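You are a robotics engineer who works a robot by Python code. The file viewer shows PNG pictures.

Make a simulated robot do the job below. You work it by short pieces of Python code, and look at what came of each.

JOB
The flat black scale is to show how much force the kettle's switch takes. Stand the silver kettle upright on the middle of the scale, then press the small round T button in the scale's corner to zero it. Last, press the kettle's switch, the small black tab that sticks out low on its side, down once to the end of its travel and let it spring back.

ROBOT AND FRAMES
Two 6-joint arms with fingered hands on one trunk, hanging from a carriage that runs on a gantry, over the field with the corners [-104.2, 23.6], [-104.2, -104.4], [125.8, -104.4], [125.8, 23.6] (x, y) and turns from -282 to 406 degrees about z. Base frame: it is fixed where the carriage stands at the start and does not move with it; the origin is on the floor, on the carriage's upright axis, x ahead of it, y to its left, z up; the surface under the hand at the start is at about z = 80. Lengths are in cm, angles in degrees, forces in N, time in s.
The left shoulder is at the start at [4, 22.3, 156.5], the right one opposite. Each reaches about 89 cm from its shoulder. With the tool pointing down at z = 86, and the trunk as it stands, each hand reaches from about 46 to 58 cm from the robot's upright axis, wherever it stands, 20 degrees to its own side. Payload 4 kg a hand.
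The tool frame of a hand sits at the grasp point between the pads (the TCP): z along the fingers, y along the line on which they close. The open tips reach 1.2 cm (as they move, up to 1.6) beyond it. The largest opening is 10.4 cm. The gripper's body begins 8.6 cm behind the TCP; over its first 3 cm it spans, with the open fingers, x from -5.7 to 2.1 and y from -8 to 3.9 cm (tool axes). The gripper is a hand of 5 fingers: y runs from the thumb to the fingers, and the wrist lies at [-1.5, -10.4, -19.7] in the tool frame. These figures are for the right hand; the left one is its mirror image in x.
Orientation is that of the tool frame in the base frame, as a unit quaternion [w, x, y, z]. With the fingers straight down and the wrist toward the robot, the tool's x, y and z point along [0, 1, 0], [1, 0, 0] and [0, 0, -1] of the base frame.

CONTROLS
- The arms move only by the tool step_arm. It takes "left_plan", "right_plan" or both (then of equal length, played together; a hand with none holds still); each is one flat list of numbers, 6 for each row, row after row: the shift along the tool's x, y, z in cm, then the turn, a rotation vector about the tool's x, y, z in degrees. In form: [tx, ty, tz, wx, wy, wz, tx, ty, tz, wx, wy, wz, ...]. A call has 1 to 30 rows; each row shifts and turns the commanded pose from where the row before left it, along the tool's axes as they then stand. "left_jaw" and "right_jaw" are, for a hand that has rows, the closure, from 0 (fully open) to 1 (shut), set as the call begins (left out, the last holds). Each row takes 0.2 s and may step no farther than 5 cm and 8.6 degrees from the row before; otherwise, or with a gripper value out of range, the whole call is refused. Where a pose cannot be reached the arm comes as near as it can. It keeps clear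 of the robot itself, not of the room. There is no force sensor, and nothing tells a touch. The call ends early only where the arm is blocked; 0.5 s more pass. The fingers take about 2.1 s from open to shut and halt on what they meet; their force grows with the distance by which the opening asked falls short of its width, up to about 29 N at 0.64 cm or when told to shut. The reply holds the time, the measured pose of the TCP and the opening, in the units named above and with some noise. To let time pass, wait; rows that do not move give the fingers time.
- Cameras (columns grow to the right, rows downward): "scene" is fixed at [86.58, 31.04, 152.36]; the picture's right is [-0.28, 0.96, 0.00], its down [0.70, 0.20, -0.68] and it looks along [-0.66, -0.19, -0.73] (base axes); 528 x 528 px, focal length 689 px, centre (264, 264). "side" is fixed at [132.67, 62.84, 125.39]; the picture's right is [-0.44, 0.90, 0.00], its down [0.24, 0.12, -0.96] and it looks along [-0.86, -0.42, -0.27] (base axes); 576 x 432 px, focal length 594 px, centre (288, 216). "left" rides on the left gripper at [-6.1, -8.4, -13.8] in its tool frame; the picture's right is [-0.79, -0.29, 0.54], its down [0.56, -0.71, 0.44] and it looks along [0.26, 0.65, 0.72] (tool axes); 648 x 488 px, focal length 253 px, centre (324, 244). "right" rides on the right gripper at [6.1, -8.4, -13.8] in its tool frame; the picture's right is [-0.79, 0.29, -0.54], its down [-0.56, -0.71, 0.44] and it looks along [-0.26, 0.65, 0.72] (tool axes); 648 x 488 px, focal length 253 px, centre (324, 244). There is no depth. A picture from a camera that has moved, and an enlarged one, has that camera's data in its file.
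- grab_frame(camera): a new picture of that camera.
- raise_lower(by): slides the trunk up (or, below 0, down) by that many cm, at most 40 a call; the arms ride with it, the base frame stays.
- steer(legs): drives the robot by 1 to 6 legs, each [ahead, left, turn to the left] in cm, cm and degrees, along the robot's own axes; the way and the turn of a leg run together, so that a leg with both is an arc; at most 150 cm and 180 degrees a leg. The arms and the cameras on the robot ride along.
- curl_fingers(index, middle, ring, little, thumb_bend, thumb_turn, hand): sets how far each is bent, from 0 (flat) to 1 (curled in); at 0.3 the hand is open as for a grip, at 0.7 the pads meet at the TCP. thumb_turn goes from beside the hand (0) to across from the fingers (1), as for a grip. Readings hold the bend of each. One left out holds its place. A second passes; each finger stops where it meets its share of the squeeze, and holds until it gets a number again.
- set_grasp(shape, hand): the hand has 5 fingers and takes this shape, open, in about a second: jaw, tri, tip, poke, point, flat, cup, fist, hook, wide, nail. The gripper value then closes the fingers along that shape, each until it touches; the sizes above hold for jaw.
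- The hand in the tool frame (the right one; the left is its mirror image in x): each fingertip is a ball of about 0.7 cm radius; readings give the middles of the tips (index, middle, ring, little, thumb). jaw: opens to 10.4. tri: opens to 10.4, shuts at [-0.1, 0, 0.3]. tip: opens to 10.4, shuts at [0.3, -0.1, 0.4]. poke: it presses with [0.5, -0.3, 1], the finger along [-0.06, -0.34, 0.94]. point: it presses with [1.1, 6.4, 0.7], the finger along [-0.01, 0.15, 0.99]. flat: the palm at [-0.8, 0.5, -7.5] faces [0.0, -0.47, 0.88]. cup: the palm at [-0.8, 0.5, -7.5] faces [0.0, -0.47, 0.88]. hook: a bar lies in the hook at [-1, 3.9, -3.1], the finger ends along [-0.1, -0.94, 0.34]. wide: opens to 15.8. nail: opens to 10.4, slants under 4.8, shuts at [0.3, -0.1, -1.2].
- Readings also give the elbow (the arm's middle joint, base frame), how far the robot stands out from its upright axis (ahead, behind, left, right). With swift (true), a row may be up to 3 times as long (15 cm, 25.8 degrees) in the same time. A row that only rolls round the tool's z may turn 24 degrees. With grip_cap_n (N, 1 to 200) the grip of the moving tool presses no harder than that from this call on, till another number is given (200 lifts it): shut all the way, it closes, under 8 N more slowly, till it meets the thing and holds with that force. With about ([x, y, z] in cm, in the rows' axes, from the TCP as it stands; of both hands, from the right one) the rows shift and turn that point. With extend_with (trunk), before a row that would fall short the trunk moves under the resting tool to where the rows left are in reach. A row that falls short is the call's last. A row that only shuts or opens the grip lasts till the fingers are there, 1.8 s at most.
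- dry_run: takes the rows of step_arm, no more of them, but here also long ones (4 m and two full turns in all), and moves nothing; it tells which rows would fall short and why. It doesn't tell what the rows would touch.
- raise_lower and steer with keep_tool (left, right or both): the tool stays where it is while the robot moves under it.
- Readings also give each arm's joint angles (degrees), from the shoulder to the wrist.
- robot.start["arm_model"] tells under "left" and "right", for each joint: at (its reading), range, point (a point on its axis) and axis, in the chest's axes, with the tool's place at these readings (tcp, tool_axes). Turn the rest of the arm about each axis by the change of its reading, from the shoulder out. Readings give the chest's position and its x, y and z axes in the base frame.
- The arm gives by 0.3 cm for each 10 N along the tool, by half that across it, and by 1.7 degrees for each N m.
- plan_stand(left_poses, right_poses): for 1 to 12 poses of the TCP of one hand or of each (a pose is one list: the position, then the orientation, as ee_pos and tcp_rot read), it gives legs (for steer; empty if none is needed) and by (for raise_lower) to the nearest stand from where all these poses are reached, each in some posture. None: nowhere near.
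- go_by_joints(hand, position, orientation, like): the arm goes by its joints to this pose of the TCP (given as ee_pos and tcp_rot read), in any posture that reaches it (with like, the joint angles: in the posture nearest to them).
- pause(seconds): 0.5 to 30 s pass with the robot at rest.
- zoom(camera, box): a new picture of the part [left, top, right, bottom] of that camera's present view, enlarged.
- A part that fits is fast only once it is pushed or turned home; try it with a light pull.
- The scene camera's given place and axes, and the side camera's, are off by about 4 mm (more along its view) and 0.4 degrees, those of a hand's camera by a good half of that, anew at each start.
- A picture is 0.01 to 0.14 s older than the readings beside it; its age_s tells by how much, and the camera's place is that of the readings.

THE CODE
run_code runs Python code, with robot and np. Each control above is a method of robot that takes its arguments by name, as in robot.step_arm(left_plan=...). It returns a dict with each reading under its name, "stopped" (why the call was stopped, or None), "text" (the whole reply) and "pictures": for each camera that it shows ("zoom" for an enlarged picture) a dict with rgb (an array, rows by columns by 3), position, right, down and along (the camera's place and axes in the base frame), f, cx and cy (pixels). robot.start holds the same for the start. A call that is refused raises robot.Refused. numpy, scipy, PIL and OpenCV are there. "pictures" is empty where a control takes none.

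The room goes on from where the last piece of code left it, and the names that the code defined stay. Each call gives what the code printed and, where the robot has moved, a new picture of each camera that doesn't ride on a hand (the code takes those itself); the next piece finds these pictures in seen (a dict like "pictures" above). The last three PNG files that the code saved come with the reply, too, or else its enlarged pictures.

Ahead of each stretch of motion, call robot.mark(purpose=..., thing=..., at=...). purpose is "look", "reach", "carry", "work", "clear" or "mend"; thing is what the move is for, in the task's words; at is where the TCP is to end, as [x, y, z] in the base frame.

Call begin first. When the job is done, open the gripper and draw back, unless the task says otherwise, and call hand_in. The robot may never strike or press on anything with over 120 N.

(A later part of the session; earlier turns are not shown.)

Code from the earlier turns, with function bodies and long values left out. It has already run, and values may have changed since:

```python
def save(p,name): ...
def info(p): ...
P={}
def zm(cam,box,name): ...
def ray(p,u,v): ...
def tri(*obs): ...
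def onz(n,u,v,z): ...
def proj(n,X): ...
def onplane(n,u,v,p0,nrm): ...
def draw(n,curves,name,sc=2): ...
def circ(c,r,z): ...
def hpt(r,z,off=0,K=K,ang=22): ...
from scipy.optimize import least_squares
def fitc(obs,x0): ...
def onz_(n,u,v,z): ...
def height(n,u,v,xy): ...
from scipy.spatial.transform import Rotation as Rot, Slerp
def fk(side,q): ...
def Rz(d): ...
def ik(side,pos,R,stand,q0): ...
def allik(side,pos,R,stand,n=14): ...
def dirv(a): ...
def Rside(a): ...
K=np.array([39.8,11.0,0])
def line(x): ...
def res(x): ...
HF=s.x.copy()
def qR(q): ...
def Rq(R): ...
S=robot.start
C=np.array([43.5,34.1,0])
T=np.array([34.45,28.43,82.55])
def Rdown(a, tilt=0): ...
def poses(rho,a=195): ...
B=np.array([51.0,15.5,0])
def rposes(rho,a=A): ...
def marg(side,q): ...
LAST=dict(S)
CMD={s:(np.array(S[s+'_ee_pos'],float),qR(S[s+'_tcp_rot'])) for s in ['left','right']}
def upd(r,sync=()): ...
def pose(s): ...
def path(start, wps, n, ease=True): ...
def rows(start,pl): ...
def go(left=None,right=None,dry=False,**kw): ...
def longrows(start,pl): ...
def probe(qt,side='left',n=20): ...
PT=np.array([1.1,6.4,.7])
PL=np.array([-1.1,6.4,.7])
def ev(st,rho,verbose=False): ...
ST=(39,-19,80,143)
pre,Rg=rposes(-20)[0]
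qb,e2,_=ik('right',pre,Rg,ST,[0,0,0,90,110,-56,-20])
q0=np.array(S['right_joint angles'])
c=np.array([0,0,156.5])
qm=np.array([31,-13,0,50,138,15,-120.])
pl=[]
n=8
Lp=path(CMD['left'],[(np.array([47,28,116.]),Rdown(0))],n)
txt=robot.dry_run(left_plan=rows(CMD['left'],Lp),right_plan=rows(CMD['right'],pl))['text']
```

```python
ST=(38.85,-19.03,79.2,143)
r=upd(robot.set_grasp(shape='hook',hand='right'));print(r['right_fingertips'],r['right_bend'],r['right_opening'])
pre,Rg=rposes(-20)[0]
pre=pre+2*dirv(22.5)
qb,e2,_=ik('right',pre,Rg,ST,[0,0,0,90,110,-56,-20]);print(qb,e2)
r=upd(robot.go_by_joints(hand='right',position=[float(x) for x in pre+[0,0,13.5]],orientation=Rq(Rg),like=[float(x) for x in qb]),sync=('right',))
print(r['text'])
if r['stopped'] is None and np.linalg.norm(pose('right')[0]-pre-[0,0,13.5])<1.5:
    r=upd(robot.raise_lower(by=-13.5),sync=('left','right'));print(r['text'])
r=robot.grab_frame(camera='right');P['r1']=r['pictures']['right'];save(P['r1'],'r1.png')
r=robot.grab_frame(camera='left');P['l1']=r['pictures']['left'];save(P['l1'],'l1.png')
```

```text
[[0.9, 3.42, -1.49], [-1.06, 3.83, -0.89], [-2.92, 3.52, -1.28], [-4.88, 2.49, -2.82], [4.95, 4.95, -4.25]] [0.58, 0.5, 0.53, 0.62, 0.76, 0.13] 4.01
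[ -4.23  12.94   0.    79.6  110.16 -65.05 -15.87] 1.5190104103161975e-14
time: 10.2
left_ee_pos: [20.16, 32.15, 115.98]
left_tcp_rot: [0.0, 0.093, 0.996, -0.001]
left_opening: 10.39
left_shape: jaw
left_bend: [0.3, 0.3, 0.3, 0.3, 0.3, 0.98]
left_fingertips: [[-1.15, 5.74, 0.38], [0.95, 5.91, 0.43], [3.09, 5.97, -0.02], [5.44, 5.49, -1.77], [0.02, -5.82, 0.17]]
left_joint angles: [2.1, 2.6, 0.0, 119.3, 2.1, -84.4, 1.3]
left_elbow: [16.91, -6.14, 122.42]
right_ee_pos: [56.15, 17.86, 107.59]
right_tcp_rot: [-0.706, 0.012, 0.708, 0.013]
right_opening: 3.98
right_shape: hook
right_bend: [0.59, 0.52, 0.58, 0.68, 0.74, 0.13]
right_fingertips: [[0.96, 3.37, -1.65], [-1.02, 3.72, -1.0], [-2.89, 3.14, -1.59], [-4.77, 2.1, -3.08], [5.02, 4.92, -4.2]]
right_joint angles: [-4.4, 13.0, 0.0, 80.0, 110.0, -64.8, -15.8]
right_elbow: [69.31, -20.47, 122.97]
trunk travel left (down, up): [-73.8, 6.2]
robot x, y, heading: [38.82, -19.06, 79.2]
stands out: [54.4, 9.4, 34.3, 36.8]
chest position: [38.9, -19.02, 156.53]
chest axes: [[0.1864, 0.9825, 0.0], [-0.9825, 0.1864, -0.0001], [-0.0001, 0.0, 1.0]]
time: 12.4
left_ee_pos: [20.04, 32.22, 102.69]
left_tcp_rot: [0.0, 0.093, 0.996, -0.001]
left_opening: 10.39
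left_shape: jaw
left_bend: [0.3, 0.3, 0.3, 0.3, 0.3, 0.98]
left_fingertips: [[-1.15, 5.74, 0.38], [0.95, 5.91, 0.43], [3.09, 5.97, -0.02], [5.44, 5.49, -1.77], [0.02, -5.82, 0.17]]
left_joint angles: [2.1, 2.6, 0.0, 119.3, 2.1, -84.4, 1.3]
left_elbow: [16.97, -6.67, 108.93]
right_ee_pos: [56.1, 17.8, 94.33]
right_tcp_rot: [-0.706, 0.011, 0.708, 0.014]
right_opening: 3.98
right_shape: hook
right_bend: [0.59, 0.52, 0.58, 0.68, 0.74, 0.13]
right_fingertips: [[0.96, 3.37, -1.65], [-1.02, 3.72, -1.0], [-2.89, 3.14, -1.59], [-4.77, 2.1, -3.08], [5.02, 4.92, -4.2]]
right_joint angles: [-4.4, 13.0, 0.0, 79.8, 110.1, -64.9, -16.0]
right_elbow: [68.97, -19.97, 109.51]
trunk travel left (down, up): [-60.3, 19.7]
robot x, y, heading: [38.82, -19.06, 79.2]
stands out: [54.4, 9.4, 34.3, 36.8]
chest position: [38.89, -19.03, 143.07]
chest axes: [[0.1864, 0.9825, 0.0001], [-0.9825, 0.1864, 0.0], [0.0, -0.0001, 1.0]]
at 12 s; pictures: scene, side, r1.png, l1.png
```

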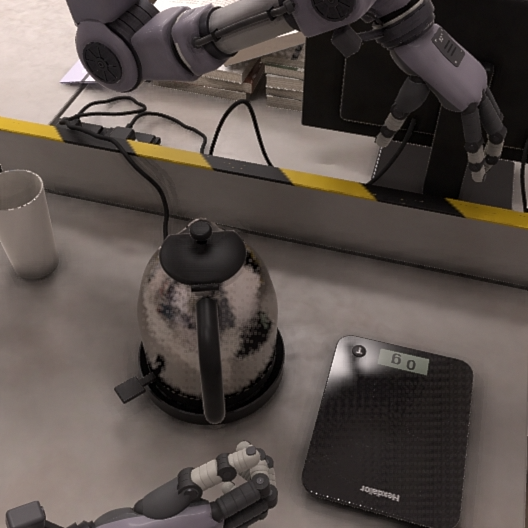

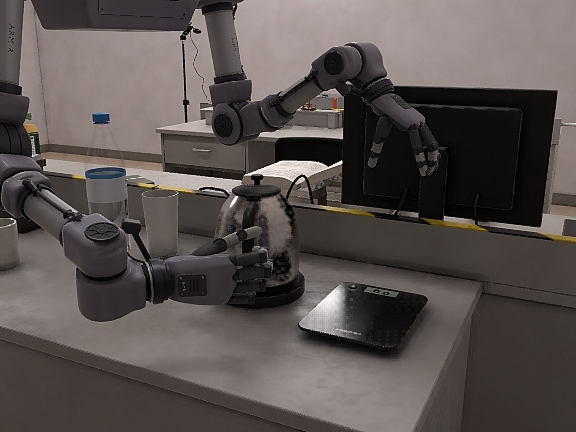

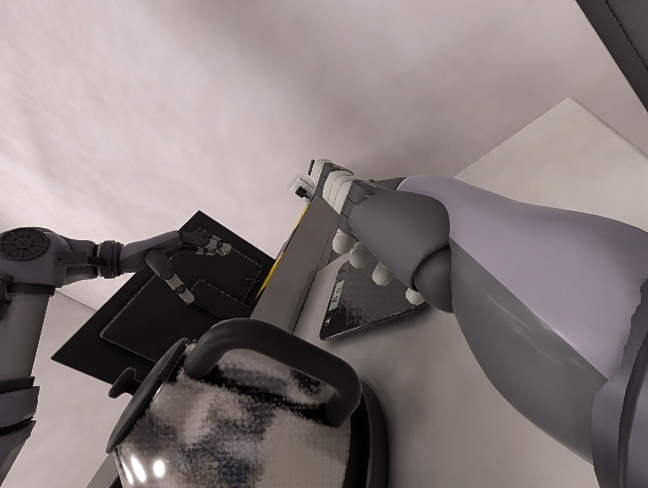

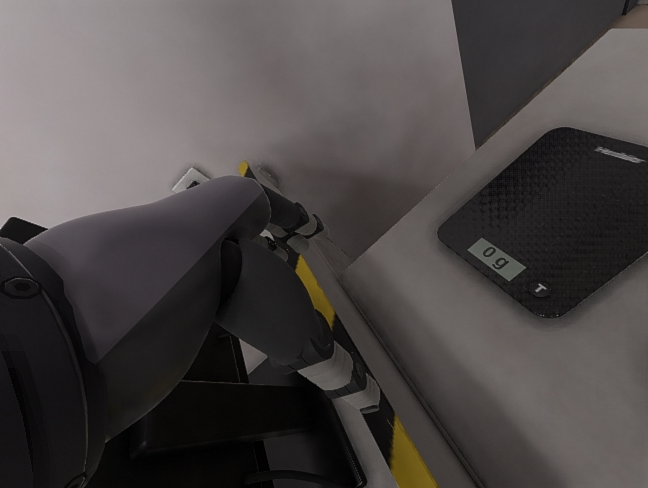

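```python
zm('scene',[100,380,300,528],'a_scene');zm('side',[140,200,300,320],'a_side');zm('right',[150,130,480,440],'a_right')
p,R=pose('right')
tips=[[p+R@np.array(t)] for t in LAST['right_fingertips']]
HL=line(HF)
def tool_curve(pts): return [p+R@np.array(t,float) for t in pts]
g,Rg=rposes(-20)[1]
HLt=[p+R@(Rg.T@(X-g)) for X in HL]   # where the handle will lie in the hand
cv=[(t,(255,0,0)) for t in tips]+[(HL,(255,255,0)),(HLt,(0,255,0))]
draw('a_scene',cv,'a.png');draw('a_side',cv,'b.png');draw('a_right',cv,'c.png')
```

```text
a_scene {'position': [86.58, 31.04, 152.36], 'right': [-0.276, 0.961, 0.0], 'down': [0.701, 0.202, -0.684], 'along': [-0.658, -0.189, -0.729], 'f': 1819.0, 'cx': 433.0, 'cy': -169.0, 'age_s': 0.097, 'rgb': (528, 528, 3)}
a_side {'position': [132.67, 62.84, 125.39], 'right': [-0.439, 0.898, 0.0], 'down': [0.245, 0.12, -0.962], 'along': [-0.864, -0.423, -0.272], 'f': 2136.4, 'cx': 532.8, 'cy': 57.6, 'age_s': 0.113, 'rgb': (432, 576, 3)}
a_right {'position': [69.64, 9.07, 100.43], 'right': [0.557, 0.27, -0.786], 'down': [-0.458, -0.689, -0.562], 'along': [-0.693, 0.673, -0.26], 'f': 398.0, 'cx': 338.2, 'cy': 179.5, 'age_s': 0.11, 'rgb': (488, 648, 3)}
at 12 s; pictures: a.png, b.png, c.png
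```

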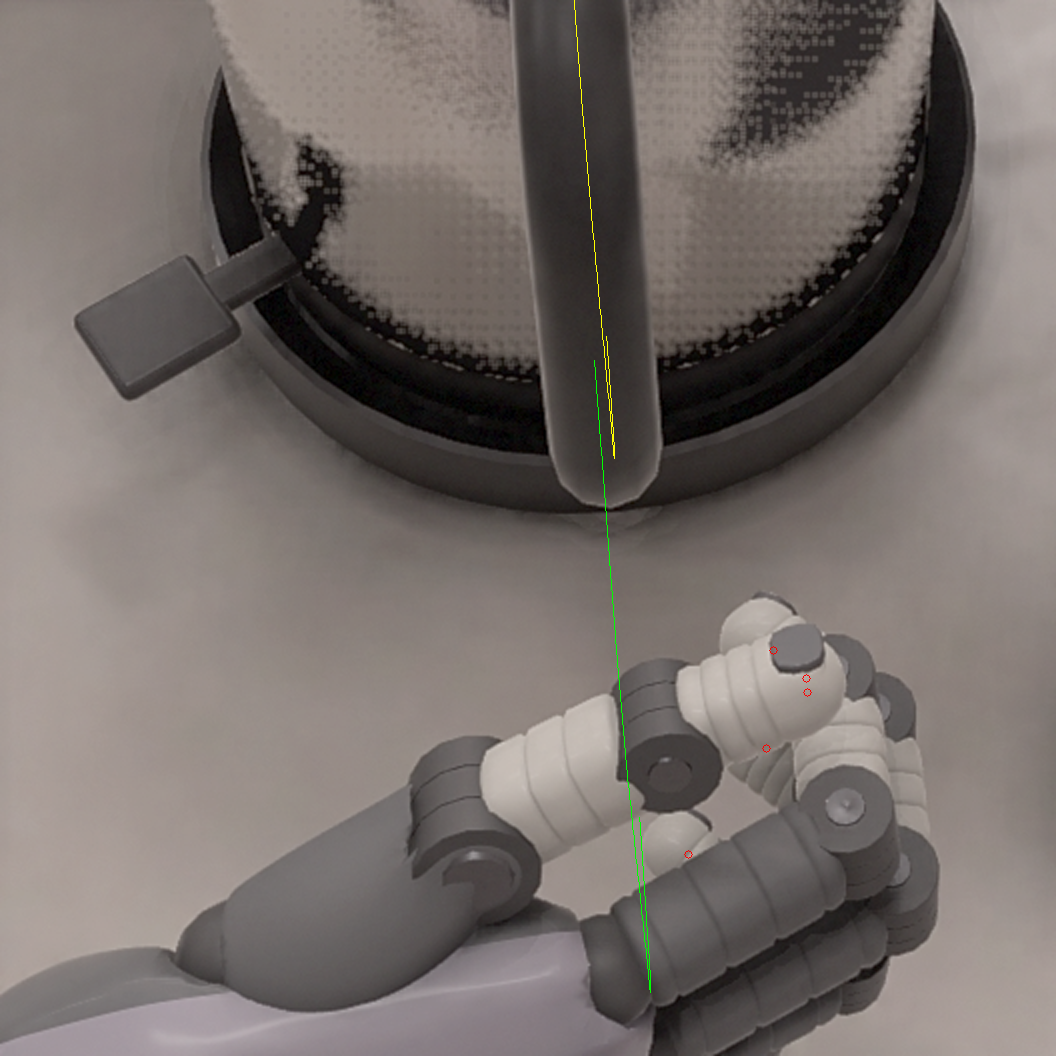

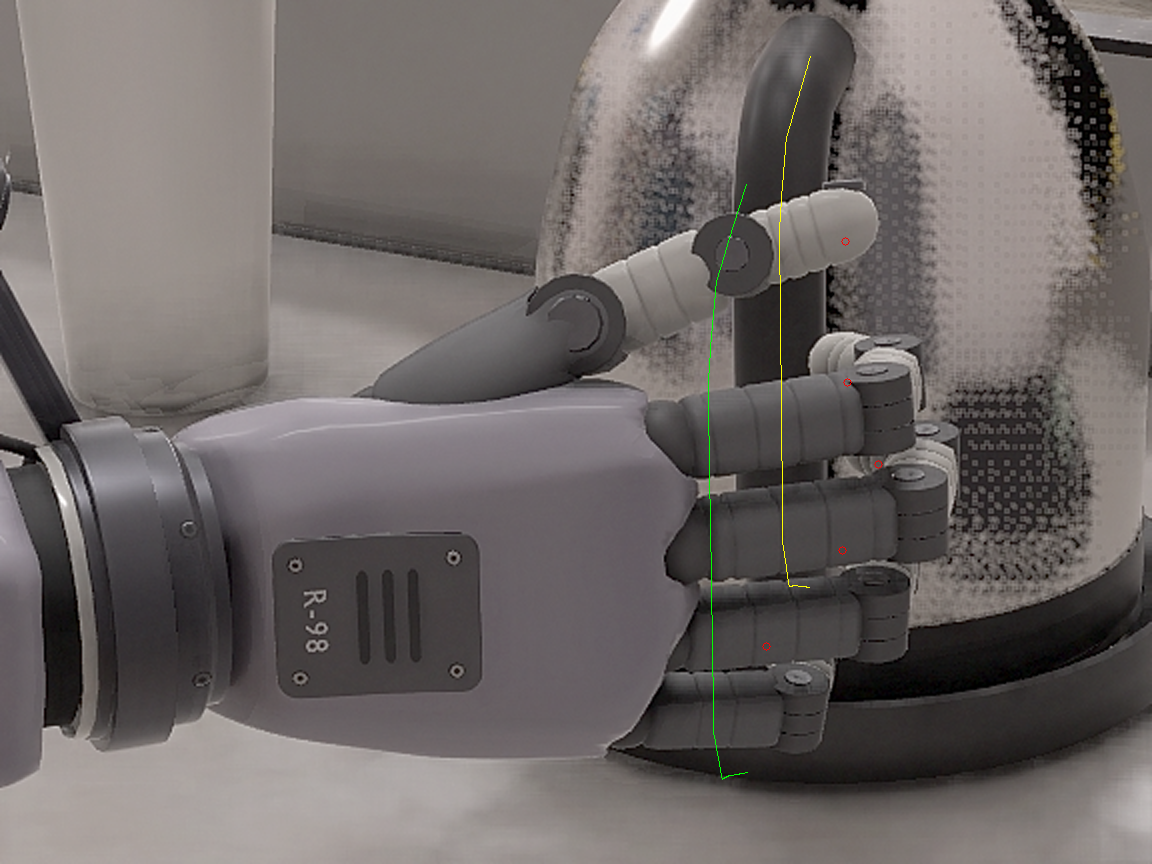

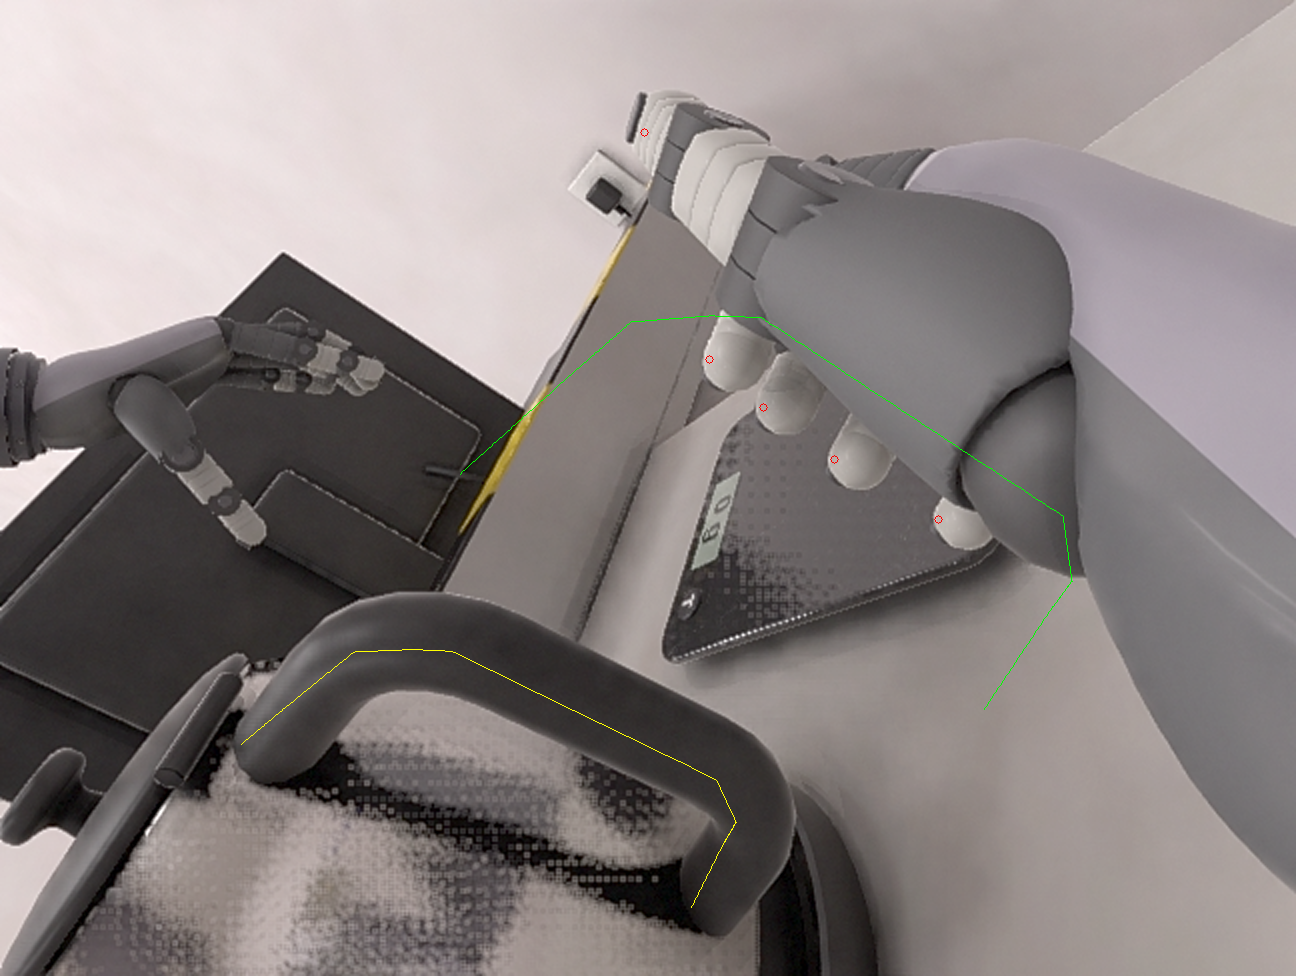

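```python
def tl(X): return R.T@(np.array(X)-p)
for nm,a,b in [('thumb tip',(805,688),(845,222)),('index tip',(755,632),(833,357)),('thumb ip cap',(669,774),(732,254)),('thumb mcp cap',(478,874),(574,322)),('index pip cap',(845,806),(875,369)),('mid pip cap',(893,870),(908,474))]:
    X,e=tri(('a_scene',a[0]/2-.5,a[1]/2-.5),('a_side',b[0]/2-.5,b[1]/2-.5));print(nm,X,tl(X),e)
print(LAST['right_fingertips'])
print('T',proj('a_right',T)*2,'knob',proj('a_right',[38.69,10.5,102.6])*2,'hinge',proj('a_right',[44.24,12.73,100.21])*2)
for u,v in [(737,357),(789,399),(860,457),(965,517)]:
    o,d=ray(P['a_right'],u/2-.5,v/2-.5);print(tl(o),R.T@d)
zm('right',[300,200,450,330],'a_r2')
im=np.array(P['a_scene']['rgb']);
zm('scene',[380,90,528,200],'l_scene');zm('side',[350,100,460,190],'l_side')
```

```text
thumb tip [60.61 22.59 99.84] [ 5.48  4.97 -4.35] [0.03, 0.03]
index tip [57.92 20.8  95.86] [ 1.51  3.07 -1.72] [0.01, 0.01]
thumb ip cap [62.36 20.94 99.43] [ 5.07  3.38 -6.16] [0.06, 0.06]
thumb mcp cap [64.19 18.35 98.17] [ 3.81  0.85 -8.08] [0.05, 0.05]
index pip cap [60.94 23.37 96.92] [ 2.55  5.75 -4.65] [0.08, 0.08]
mid pip cap [60.83 24.1  94.75] [ 0.38  6.46 -4.51] [0.02, 0.02]
[[0.96, 3.37, -1.65], [-1.02, 3.72, -1.0], [-2.89, 3.14, -1.59], [-4.77, 2.1, -3.08], [5.02, 4.92, -4.2]]
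T [670.34 602.09] knob [  0.18 795.93] hinge [162.67 724.99]
[  6.1   -8.22 -13.86] [-0.32  0.67  0.67]
[  6.1   -8.22 -13.86] [-0.39  0.65  0.65]
[  6.1   -8.22 -13.86] [-0.49  0.61  0.62]
[  6.1   -8.22 -13.86] [-0.61  0.56  0.56]
a_r2 {'position': [69.64, 9.07, 100.43], 'right': [0.557, 0.27, -0.786], 'down': [-0.458, -0.689, -0.562], 'along': [-0.693, 0.673, -0.26], 'f': 949.1, 'cx': 132.6, 'cy': 165.2, 'age_s': 0.11, 'rgb': (488, 648, 3)}
l_scene {'position': [86.58, 31.04, 152.36], 'right': [-0.276, 0.961, 0.0], 'down': [0.701, 0.202, -0.684], 'along': [-0.658, -0.189, -0.729], 'f': 2458.1, 'cx': -413.8, 'cy': 688.5, 'age_s': 0.097, 'rgb': (528, 528, 3)}
l_side {'position': [132.67, 62.84, 125.39], 'right': [-0.439, 0.898, 0.0], 'down': [0.245, 0.12, -0.962], 'along': [-0.864, -0.423, -0.272], 'f': 2848.6, 'cx': -273.6, 'cy': 556.8, 'age_s': 0.113, 'rgb': (432, 576, 3)}
at 12 s; pictures: a_r2.png, l_scene.png, l_side.png
```

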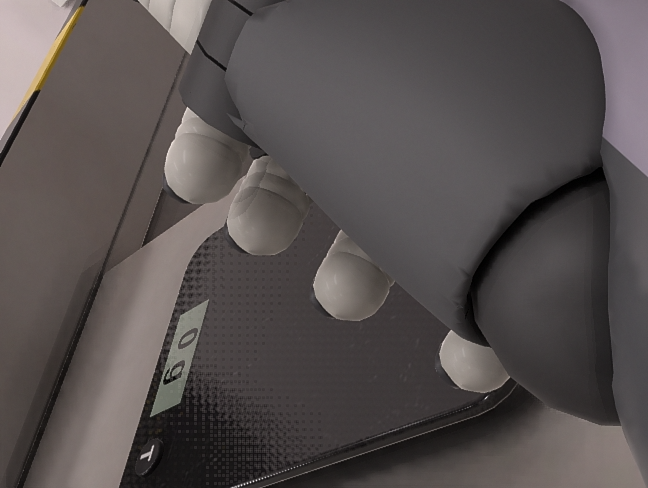

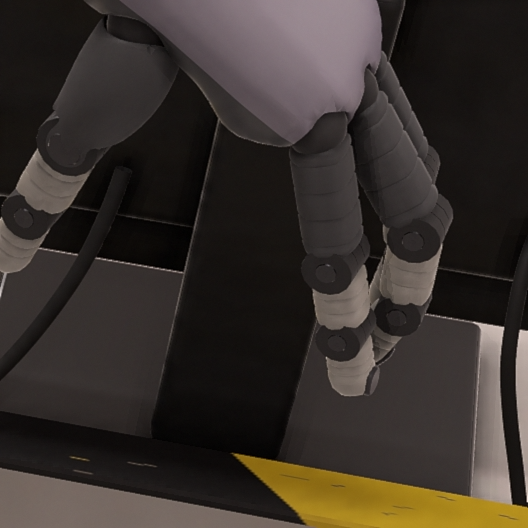

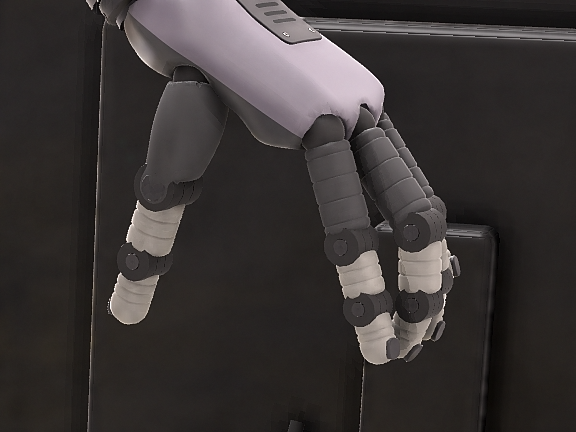

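```python
DZ=-0.45
Rg=Rside(178)
def at_bar(y,z,h=93.7): return (B+[0,0,h]-Rg@np.array([0,y,z]),Rg)
pl=path(CMD['right'],[at_bar(-1.0,-2.2),at_bar(0.1,-4.7),at_bar(1.6,-5.3)],12)
for pp,_ in pl: print((Rg.T@(B+[0,0,93.7]-pp)).round(1),end=' ')
robot.mark(purpose='reach',thing='silver kettle',at=[float(x) for x in pl[-1][0]])
go(None,pl)
zm('scene',[110,240,310,460],'b_scene');zm('side',[160,160,330,320],'b_side');zm('right',[200,100,560,440],'b_right')
```

```text
[-0.5 -2.4  4.4] [-0.4 -2.4  3.6] [-0.3 -2.2  2.7] [-0.2 -2.   1.6] [-0.1 -1.7  0.4] [-0.  -1.4 -0.8] [-0.  -1.1 -1.9] [ 0.  -0.7 -3.1] [ 0.  -0.3 -4.2] [ 0.   0.3 -4.8] [ 0.   1.  -5.2] [ 0.   1.6 -5.3] right at [45.75 14.28 93.73] err [0.1  0.19 0.03] rot err [ 0.01  0.32 -0.11] q [-13.4, 0.1, 0.0, 88.9, 97.9, -62.7, -16.3]
stopped: None t 15.0 chest [38.93, -19.02, 143.07]
b_scene {'position': [86.58, 31.04, 152.36], 'right': [-0.276, 0.961, 0.0], 'down': [0.701, 0.202, -0.684], 'along': [-0.658, -0.189, -0.729], 'f': 1653.6, 'cx': 393.6, 'cy': 57.6, 'age_s': 0.102, 'rgb': (528, 528, 3)}
b_side {'position': [132.67, 62.84, 125.39], 'right': [-0.439, 0.898, 0.0], 'down': [0.245, 0.12, -0.962], 'along': [-0.864, -0.423, -0.272], 'f': 1602.3, 'cx': 404.1, 'cy': 151.2, 'age_s': 0.118, 'rgb': (432, 576, 3)}
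b_right {'position': [59.19, 5.31, 99.79], 'right': [0.55, 0.268, -0.791], 'down': [-0.464, -0.69, -0.556], 'along': [-0.695, 0.672, -0.256], 'f': 362.9, 'cx': 243.6, 'cy': 206.7, 'age_s': 0.115, 'rgb': (488, 648, 3)}
at 15 s; pictures: scene, side, b_scene.png, b_side.png, b_right.png
```

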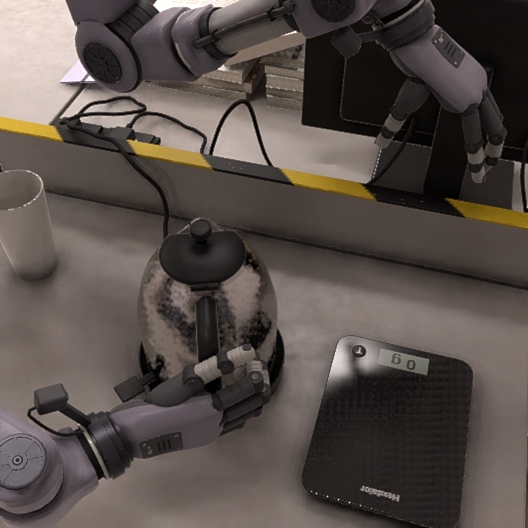

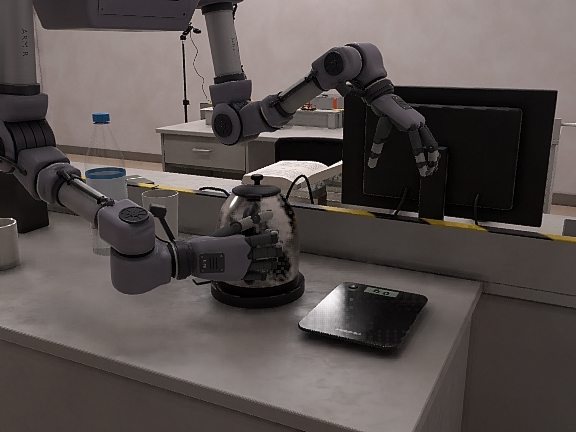

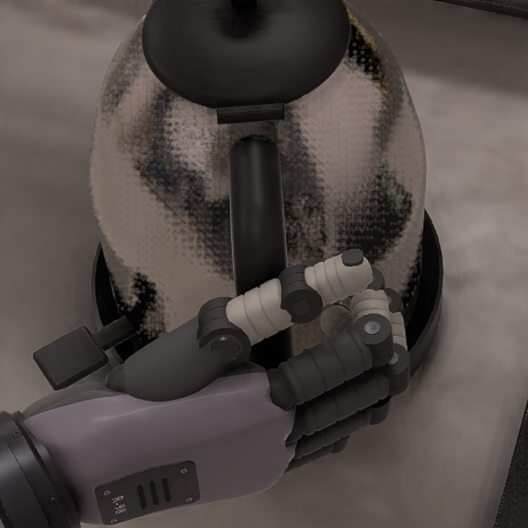

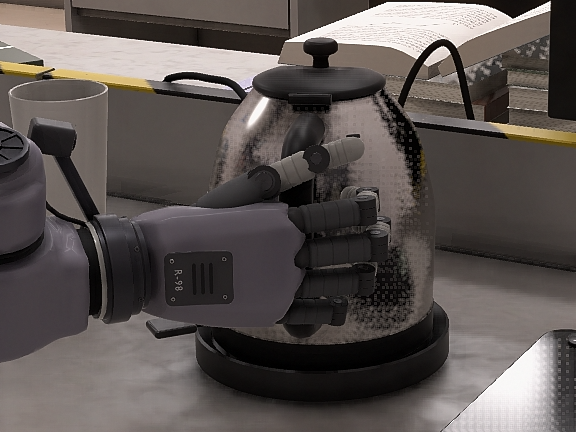

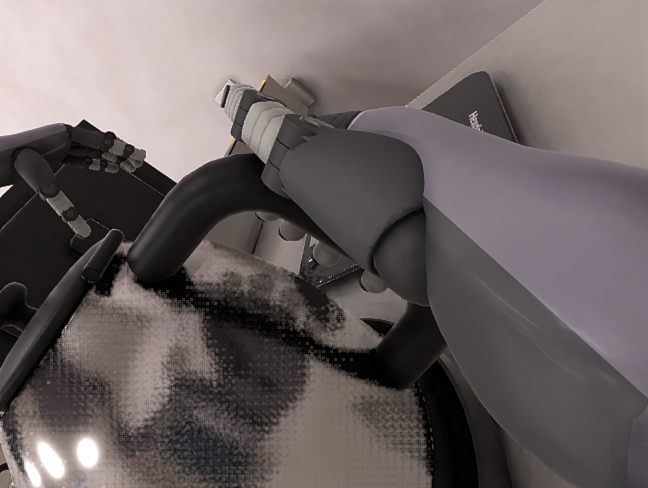

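```python
r=go(None,[CMD['right']],right_jaw=1.0)
print(r['right_fingertips'],r['right_bend'],r['right_opening'])
zm('scene',[110,200,310,460],'c_scene');zm('side',[160,160,330,320],'c_side');zm('right',[200,100,560,440],'c_right')
```

```text
right at [45.53 14.24 93.79] err [-0.12  0.15  0.09] rot err [-0.16  0.16  0.22] q [-13.4, 0.0, 0.0, 89.0, 97.6, -62.8, -16.0]
stopped: None t 16.1 chest [38.9, -19.0, 143.07]
[[0.71, 0.85, -3.69], [-0.98, 0.72, -3.84], [-2.62, 0.31, -4.26], [-4.56, 1.08, -3.83], [5.02, 4.92, -4.2]] [0.84, 0.85, 0.86, 0.76, 0.74, 0.12] 1.7
c_scene {'position': [86.58, 31.04, 152.36], 'right': [-0.276, 0.961, 0.0], 'down': [0.701, 0.202, -0.684], 'along': [-0.658, -0.189, -0.729], 'f': 1399.2, 'cx': 373.7, 'cy': 130.0, 'age_s': 0.097, 'rgb': (528, 528, 3)}
c_side {'position': [132.67, 62.84, 125.39], 'right': [-0.439, 0.898, 0.0], 'down': [0.245, 0.12, -0.962], 'along': [-0.864, -0.423, -0.272], 'f': 1602.3, 'cx': 404.1, 'cy': 151.2, 'age_s': 0.112, 'rgb': (432, 576, 3)}
c_right {'position': [59.09, 5.39, 99.67], 'right': [0.548, 0.268, -0.792], 'down': [-0.461, -0.693, -0.554], 'along': [-0.698, 0.669, -0.256], 'f': 362.9, 'cx': 243.6, 'cy': 206.7, 'age_s': 0.11, 'rgb': (488, 648, 3)}
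at 16 s; pictures: scene, side, c_scene.png, c_side.png, c_right.png
```

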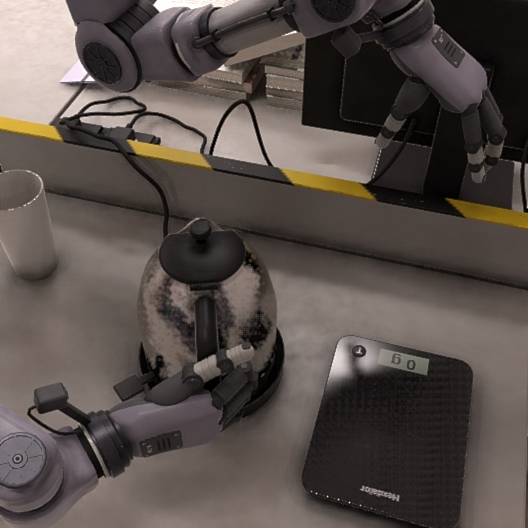

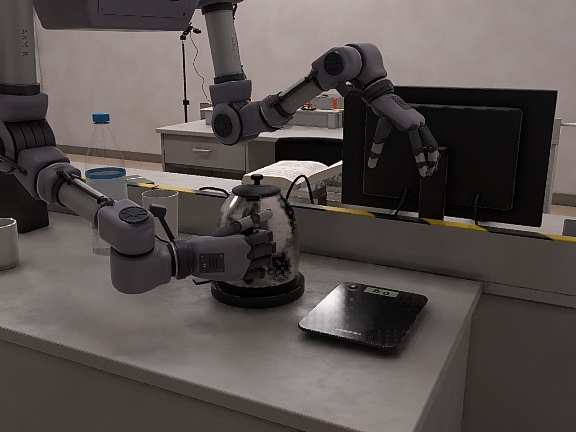

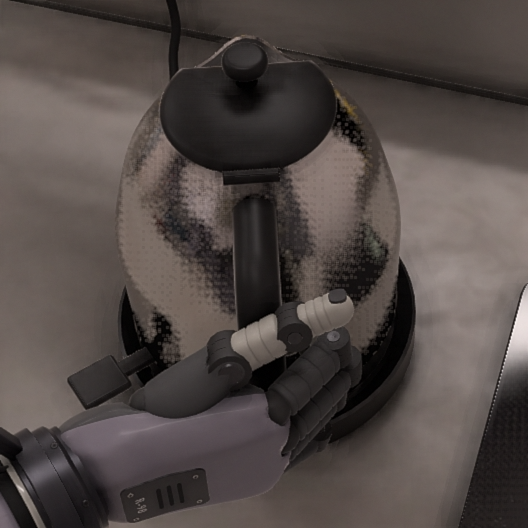

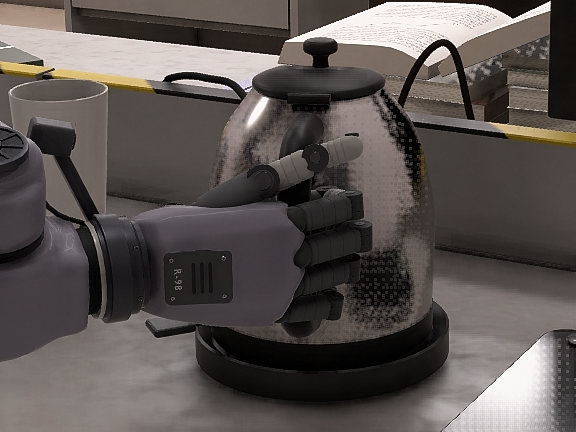

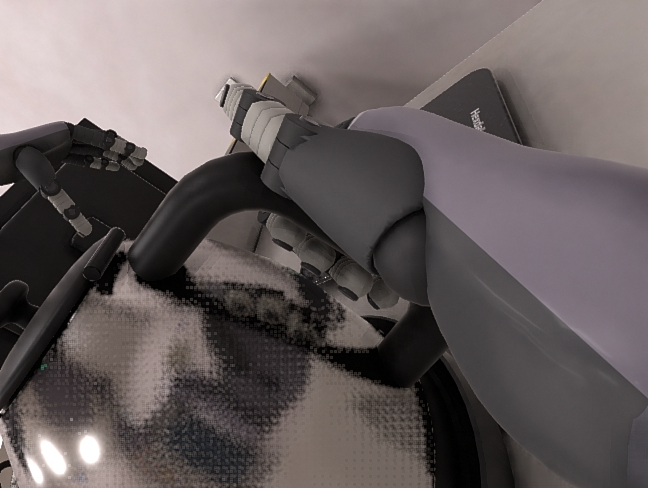

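```python
G0=CMD['right']
pl_final=C+Rz(-20)@(G0[0]-K)
robot.mark(purpose='carry',thing='silver kettle',at=[float(x) for x in pl_final])
r=go(None,path(CMD['right'],[(G0[0]+[0,0,4.5],G0[1])],7))
print(r['right_fingertips'],r['right_bend'],r['right_opening'])
zm('scene',[100,170,310,440],'d_scene');zm('side',[160,140,330,320],'d_side');zm('right',[200,100,560,440],'d_right')
```

```text
right at [45.62 14.15 98.31] err [-0.03  0.06  0.11] rot err [ 0.32 -0.17  0.06] q [-17.0, -0.8, 0.0, 101.0, 92.4, -62.1, -7.1]
stopped: None t 18.2 chest [38.88, -19.06, 143.07]
[[0.78, 0.02, -4.2], [-1.05, -0.29, -4.97], [-2.67, -0.33, -5.3], [-4.45, 0.56, -4.53], [4.09, 5.25, -4.28]] [0.89, 0.95, 0.93, 0.81, 0.8, 0.13] 0.81
d_scene {'position': [86.58, 31.04, 152.36], 'right': [-0.276, 0.961, 0.0], 'down': [0.701, 0.202, -0.684], 'along': [-0.658, -0.189, -0.729], 'f': 1347.4, 'cx': 379.4, 'cy': 183.8, 'age_s': 0.12, 'rgb': (528, 528, 3)}
d_side {'position': [132.67, 62.84, 125.39], 'right': [-0.439, 0.898, 0.0], 'down': [0.245, 0.12, -0.962], 'along': [-0.864, -0.423, -0.272], 'f': 1424.3, 'cx': 391.2, 'cy': 182.4, 'age_s': 0.103, 'rgb': (432, 576, 3)}
d_right {'position': [59.0, 5.41, 104.33], 'right': [0.555, 0.273, -0.786], 'down': [-0.458, -0.688, -0.563], 'along': [-0.694, 0.672, -0.256], 'f': 362.9, 'cx': 243.6, 'cy': 206.7, 'age_s': 0.1, 'rgb': (488, 648, 3)}
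at 18 s; pictures: scene, side, d_scene.png, d_side.png, d_right.png
```

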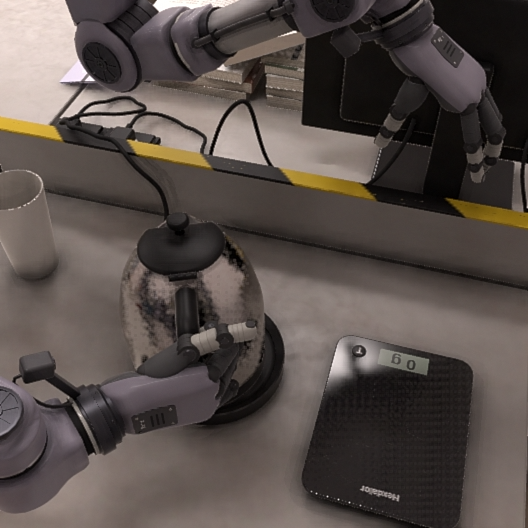

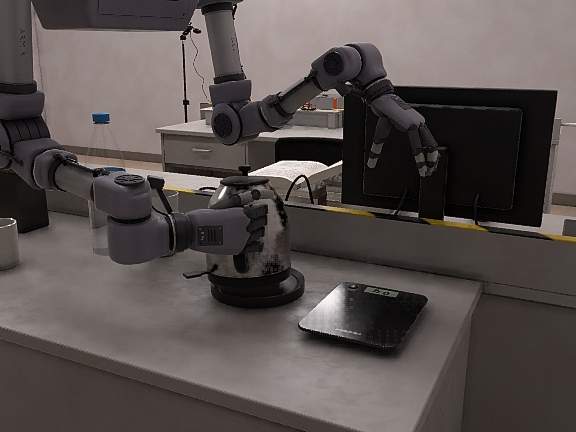

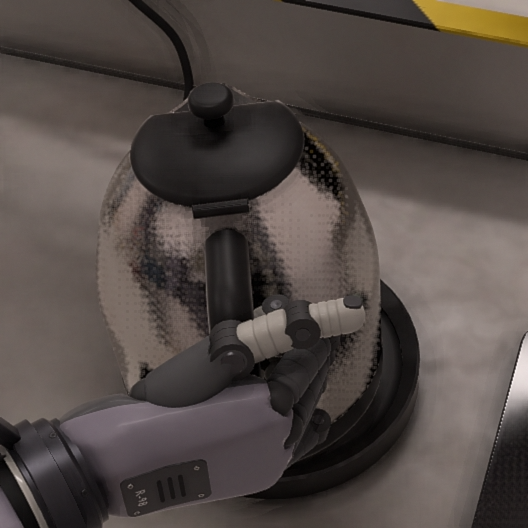

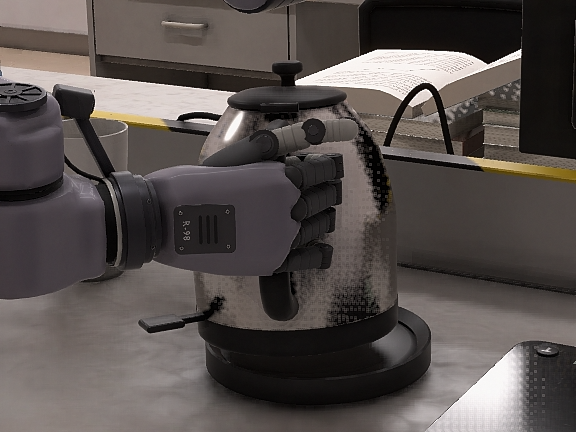

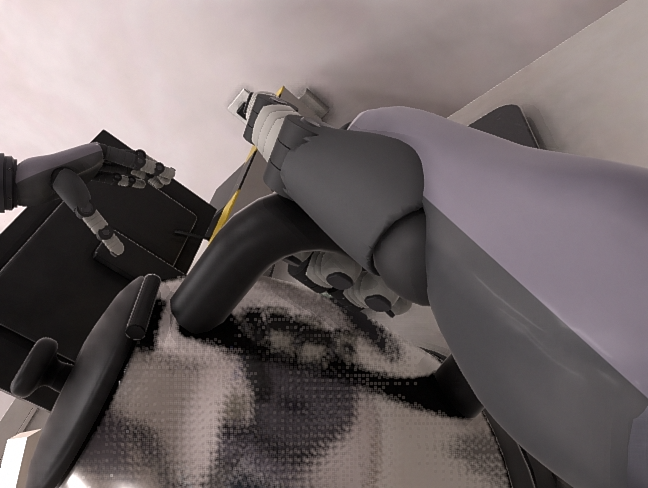

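```python
# kettle features at rest (fixed-camera frame)
F0={'knob':np.array([38.69,10.5,102.6]),'hinge':np.array([44.24,12.73,100.21]),'tab':np.array([48.65,4.10,84.59])}
F0['knob']=tri(('k_scene',255,64),('k_side',294,44))[0]
print(tri(('d_scene',210,98),('d_side',287,67)),tri(('d_scene',220,208),('d_side',280,106)))
zm('scene',[140,200,240,300],'e_scene');zm('side',[175,150,305,310],'e_side');zm('side',[175,250,305,315],'e_side2')
r=robot.grab_frame(camera='right');P['e_right']=r['pictures']['right'];save(P['e_right'],'e_right.png')
```

```text
(array([ 39.61,   8.38, 104.15]), [0.06, 0.06]) (array([ 45.34,  11.01, 102.51]), [0.11, 0.11])
e_scene {'position': [86.58, 31.04, 152.36], 'right': [-0.276, 0.961, 0.0], 'down': [0.701, 0.202, -0.684], 'along': [-0.658, -0.189, -0.729], 'f': 3638.0, 'cx': 654.7, 'cy': 337.9, 'age_s': 0.12, 'rgb': (528, 528, 3)}
e_side {'position': [132.67, 62.84, 125.39], 'right': [-0.439, 0.898, 0.0], 'down': [0.245, 0.12, -0.962], 'along': [-0.864, -0.423, -0.272], 'f': 1602.3, 'cx': 417.6, 'cy': 178.2, 'age_s': 0.103, 'rgb': (432, 576, 3)}
e_side2 {'position': [132.67, 62.84, 125.39], 'right': [-0.439, 0.898, 0.0], 'down': [0.245, 0.12, -0.962], 'along': [-0.864, -0.423, -0.272], 'f': 2629.5, 'cx': 500.7, 'cy': -78.6, 'age_s': 0.103, 'rgb': (432, 576, 3)}
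at 18 s; pictures: e_side.png, e_side2.png, e_right.png
```

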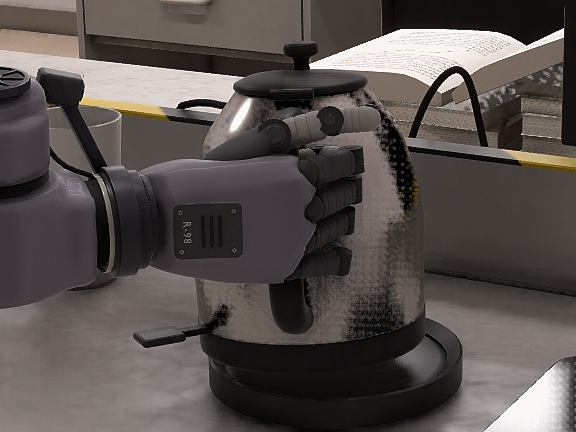

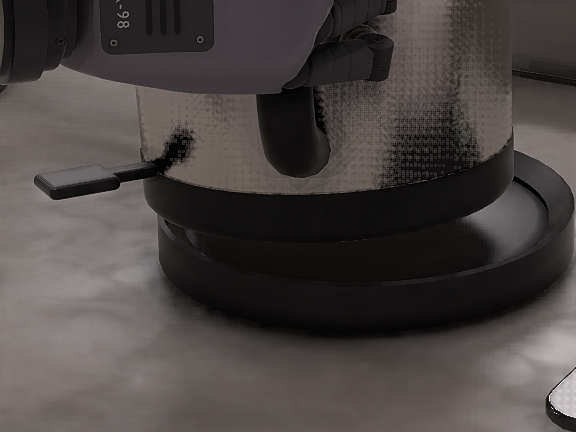

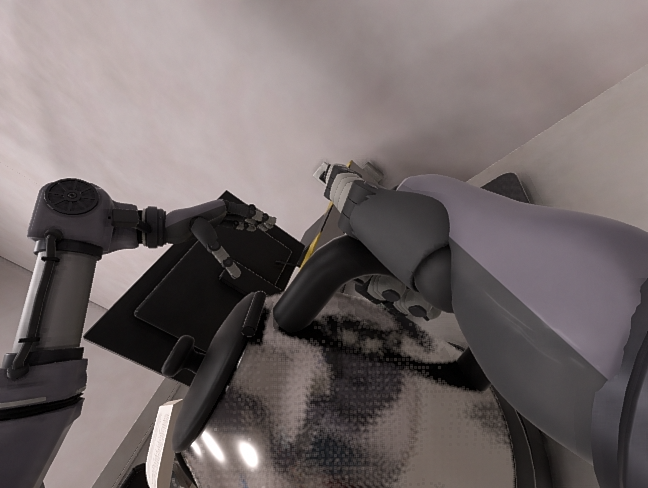

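```python
F0.update(A=np.array([49.02,2.48,84.58]),B=np.array([50.34,4.17,84.62]),C=np.array([48.29,5.72,84.59]),D=np.array([46.95,4.04,84.57]))
K0=np.array([39.9,11.15,82.3])  # middle of the kettle's bottom at rest (fixed-camera frame), height to be refined
def fitpose(obs,x0=np.zeros(6)):
    def res(x):
        Rm=Rot.from_rotvec(x[3:],degrees=True).as_matrix();out=[]
        for f,n,u,v in obs:
            X=Rm@(F0[f]-K0)+K0+x[:3];o,d=ray(P[n],u,v);w=X-o;out+=list(w-(w@d)*d)
        return out
    s=least_squares(res,x0);Rm=Rot.from_rotvec(s.x[3:],degrees=True).as_matrix()
    ax=Rm[:,2];hd=Rm@dirv(22.5)
    print('bottom',K0+s.x[:3],'axis',ax,'tilt',np.degrees(np.arccos(ax[2])).round(1),'toward',np.degrees(np.arctan2(ax[1],ax[0])).round(),'handle dir',np.degrees(np.arctan2(hd[1],hd[0])).round(1),'rms',np.sqrt(np.mean(s.fun**2)).round(3))
    return K0+s.x[:3],Rm
kb,kR=fitpose([('knob','d_scene',210,98),('knob','d_side',287,67),('hinge','d_scene',220,208),('hinge','d_side',280,106),('A','e_side2',37,175),('B','e_side2',54,187),('C','e_side2',117,177),('D','e_side2',99,166)])
def kc(r,z,kb,kR): return [kR@(X-K0)+kb for X in circ(K0,r,z)]
cv=[(kc(7.7,84.3,kb,kR),(0,255,0)),(kc(7.6,82.3,kb,kR),(255,0,0)),(kc(4.6,100,kb,kR),(0,255,255)),([kR@(X-K0)+kb for X in HL],(255,255,0))]
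draw('e_side',cv,'a.png');draw('d_scene',cv,'b.png');draw('e_right',cv,'c.png')
```

```text
bottom [42.18 10.84 84.25] axis [-0.07 -0.08  0.99] tilt 6.1 toward -128.0 handle dir 23.7 rms 0.055
at 18 s; pictures: a.png, b.png, c.png
```

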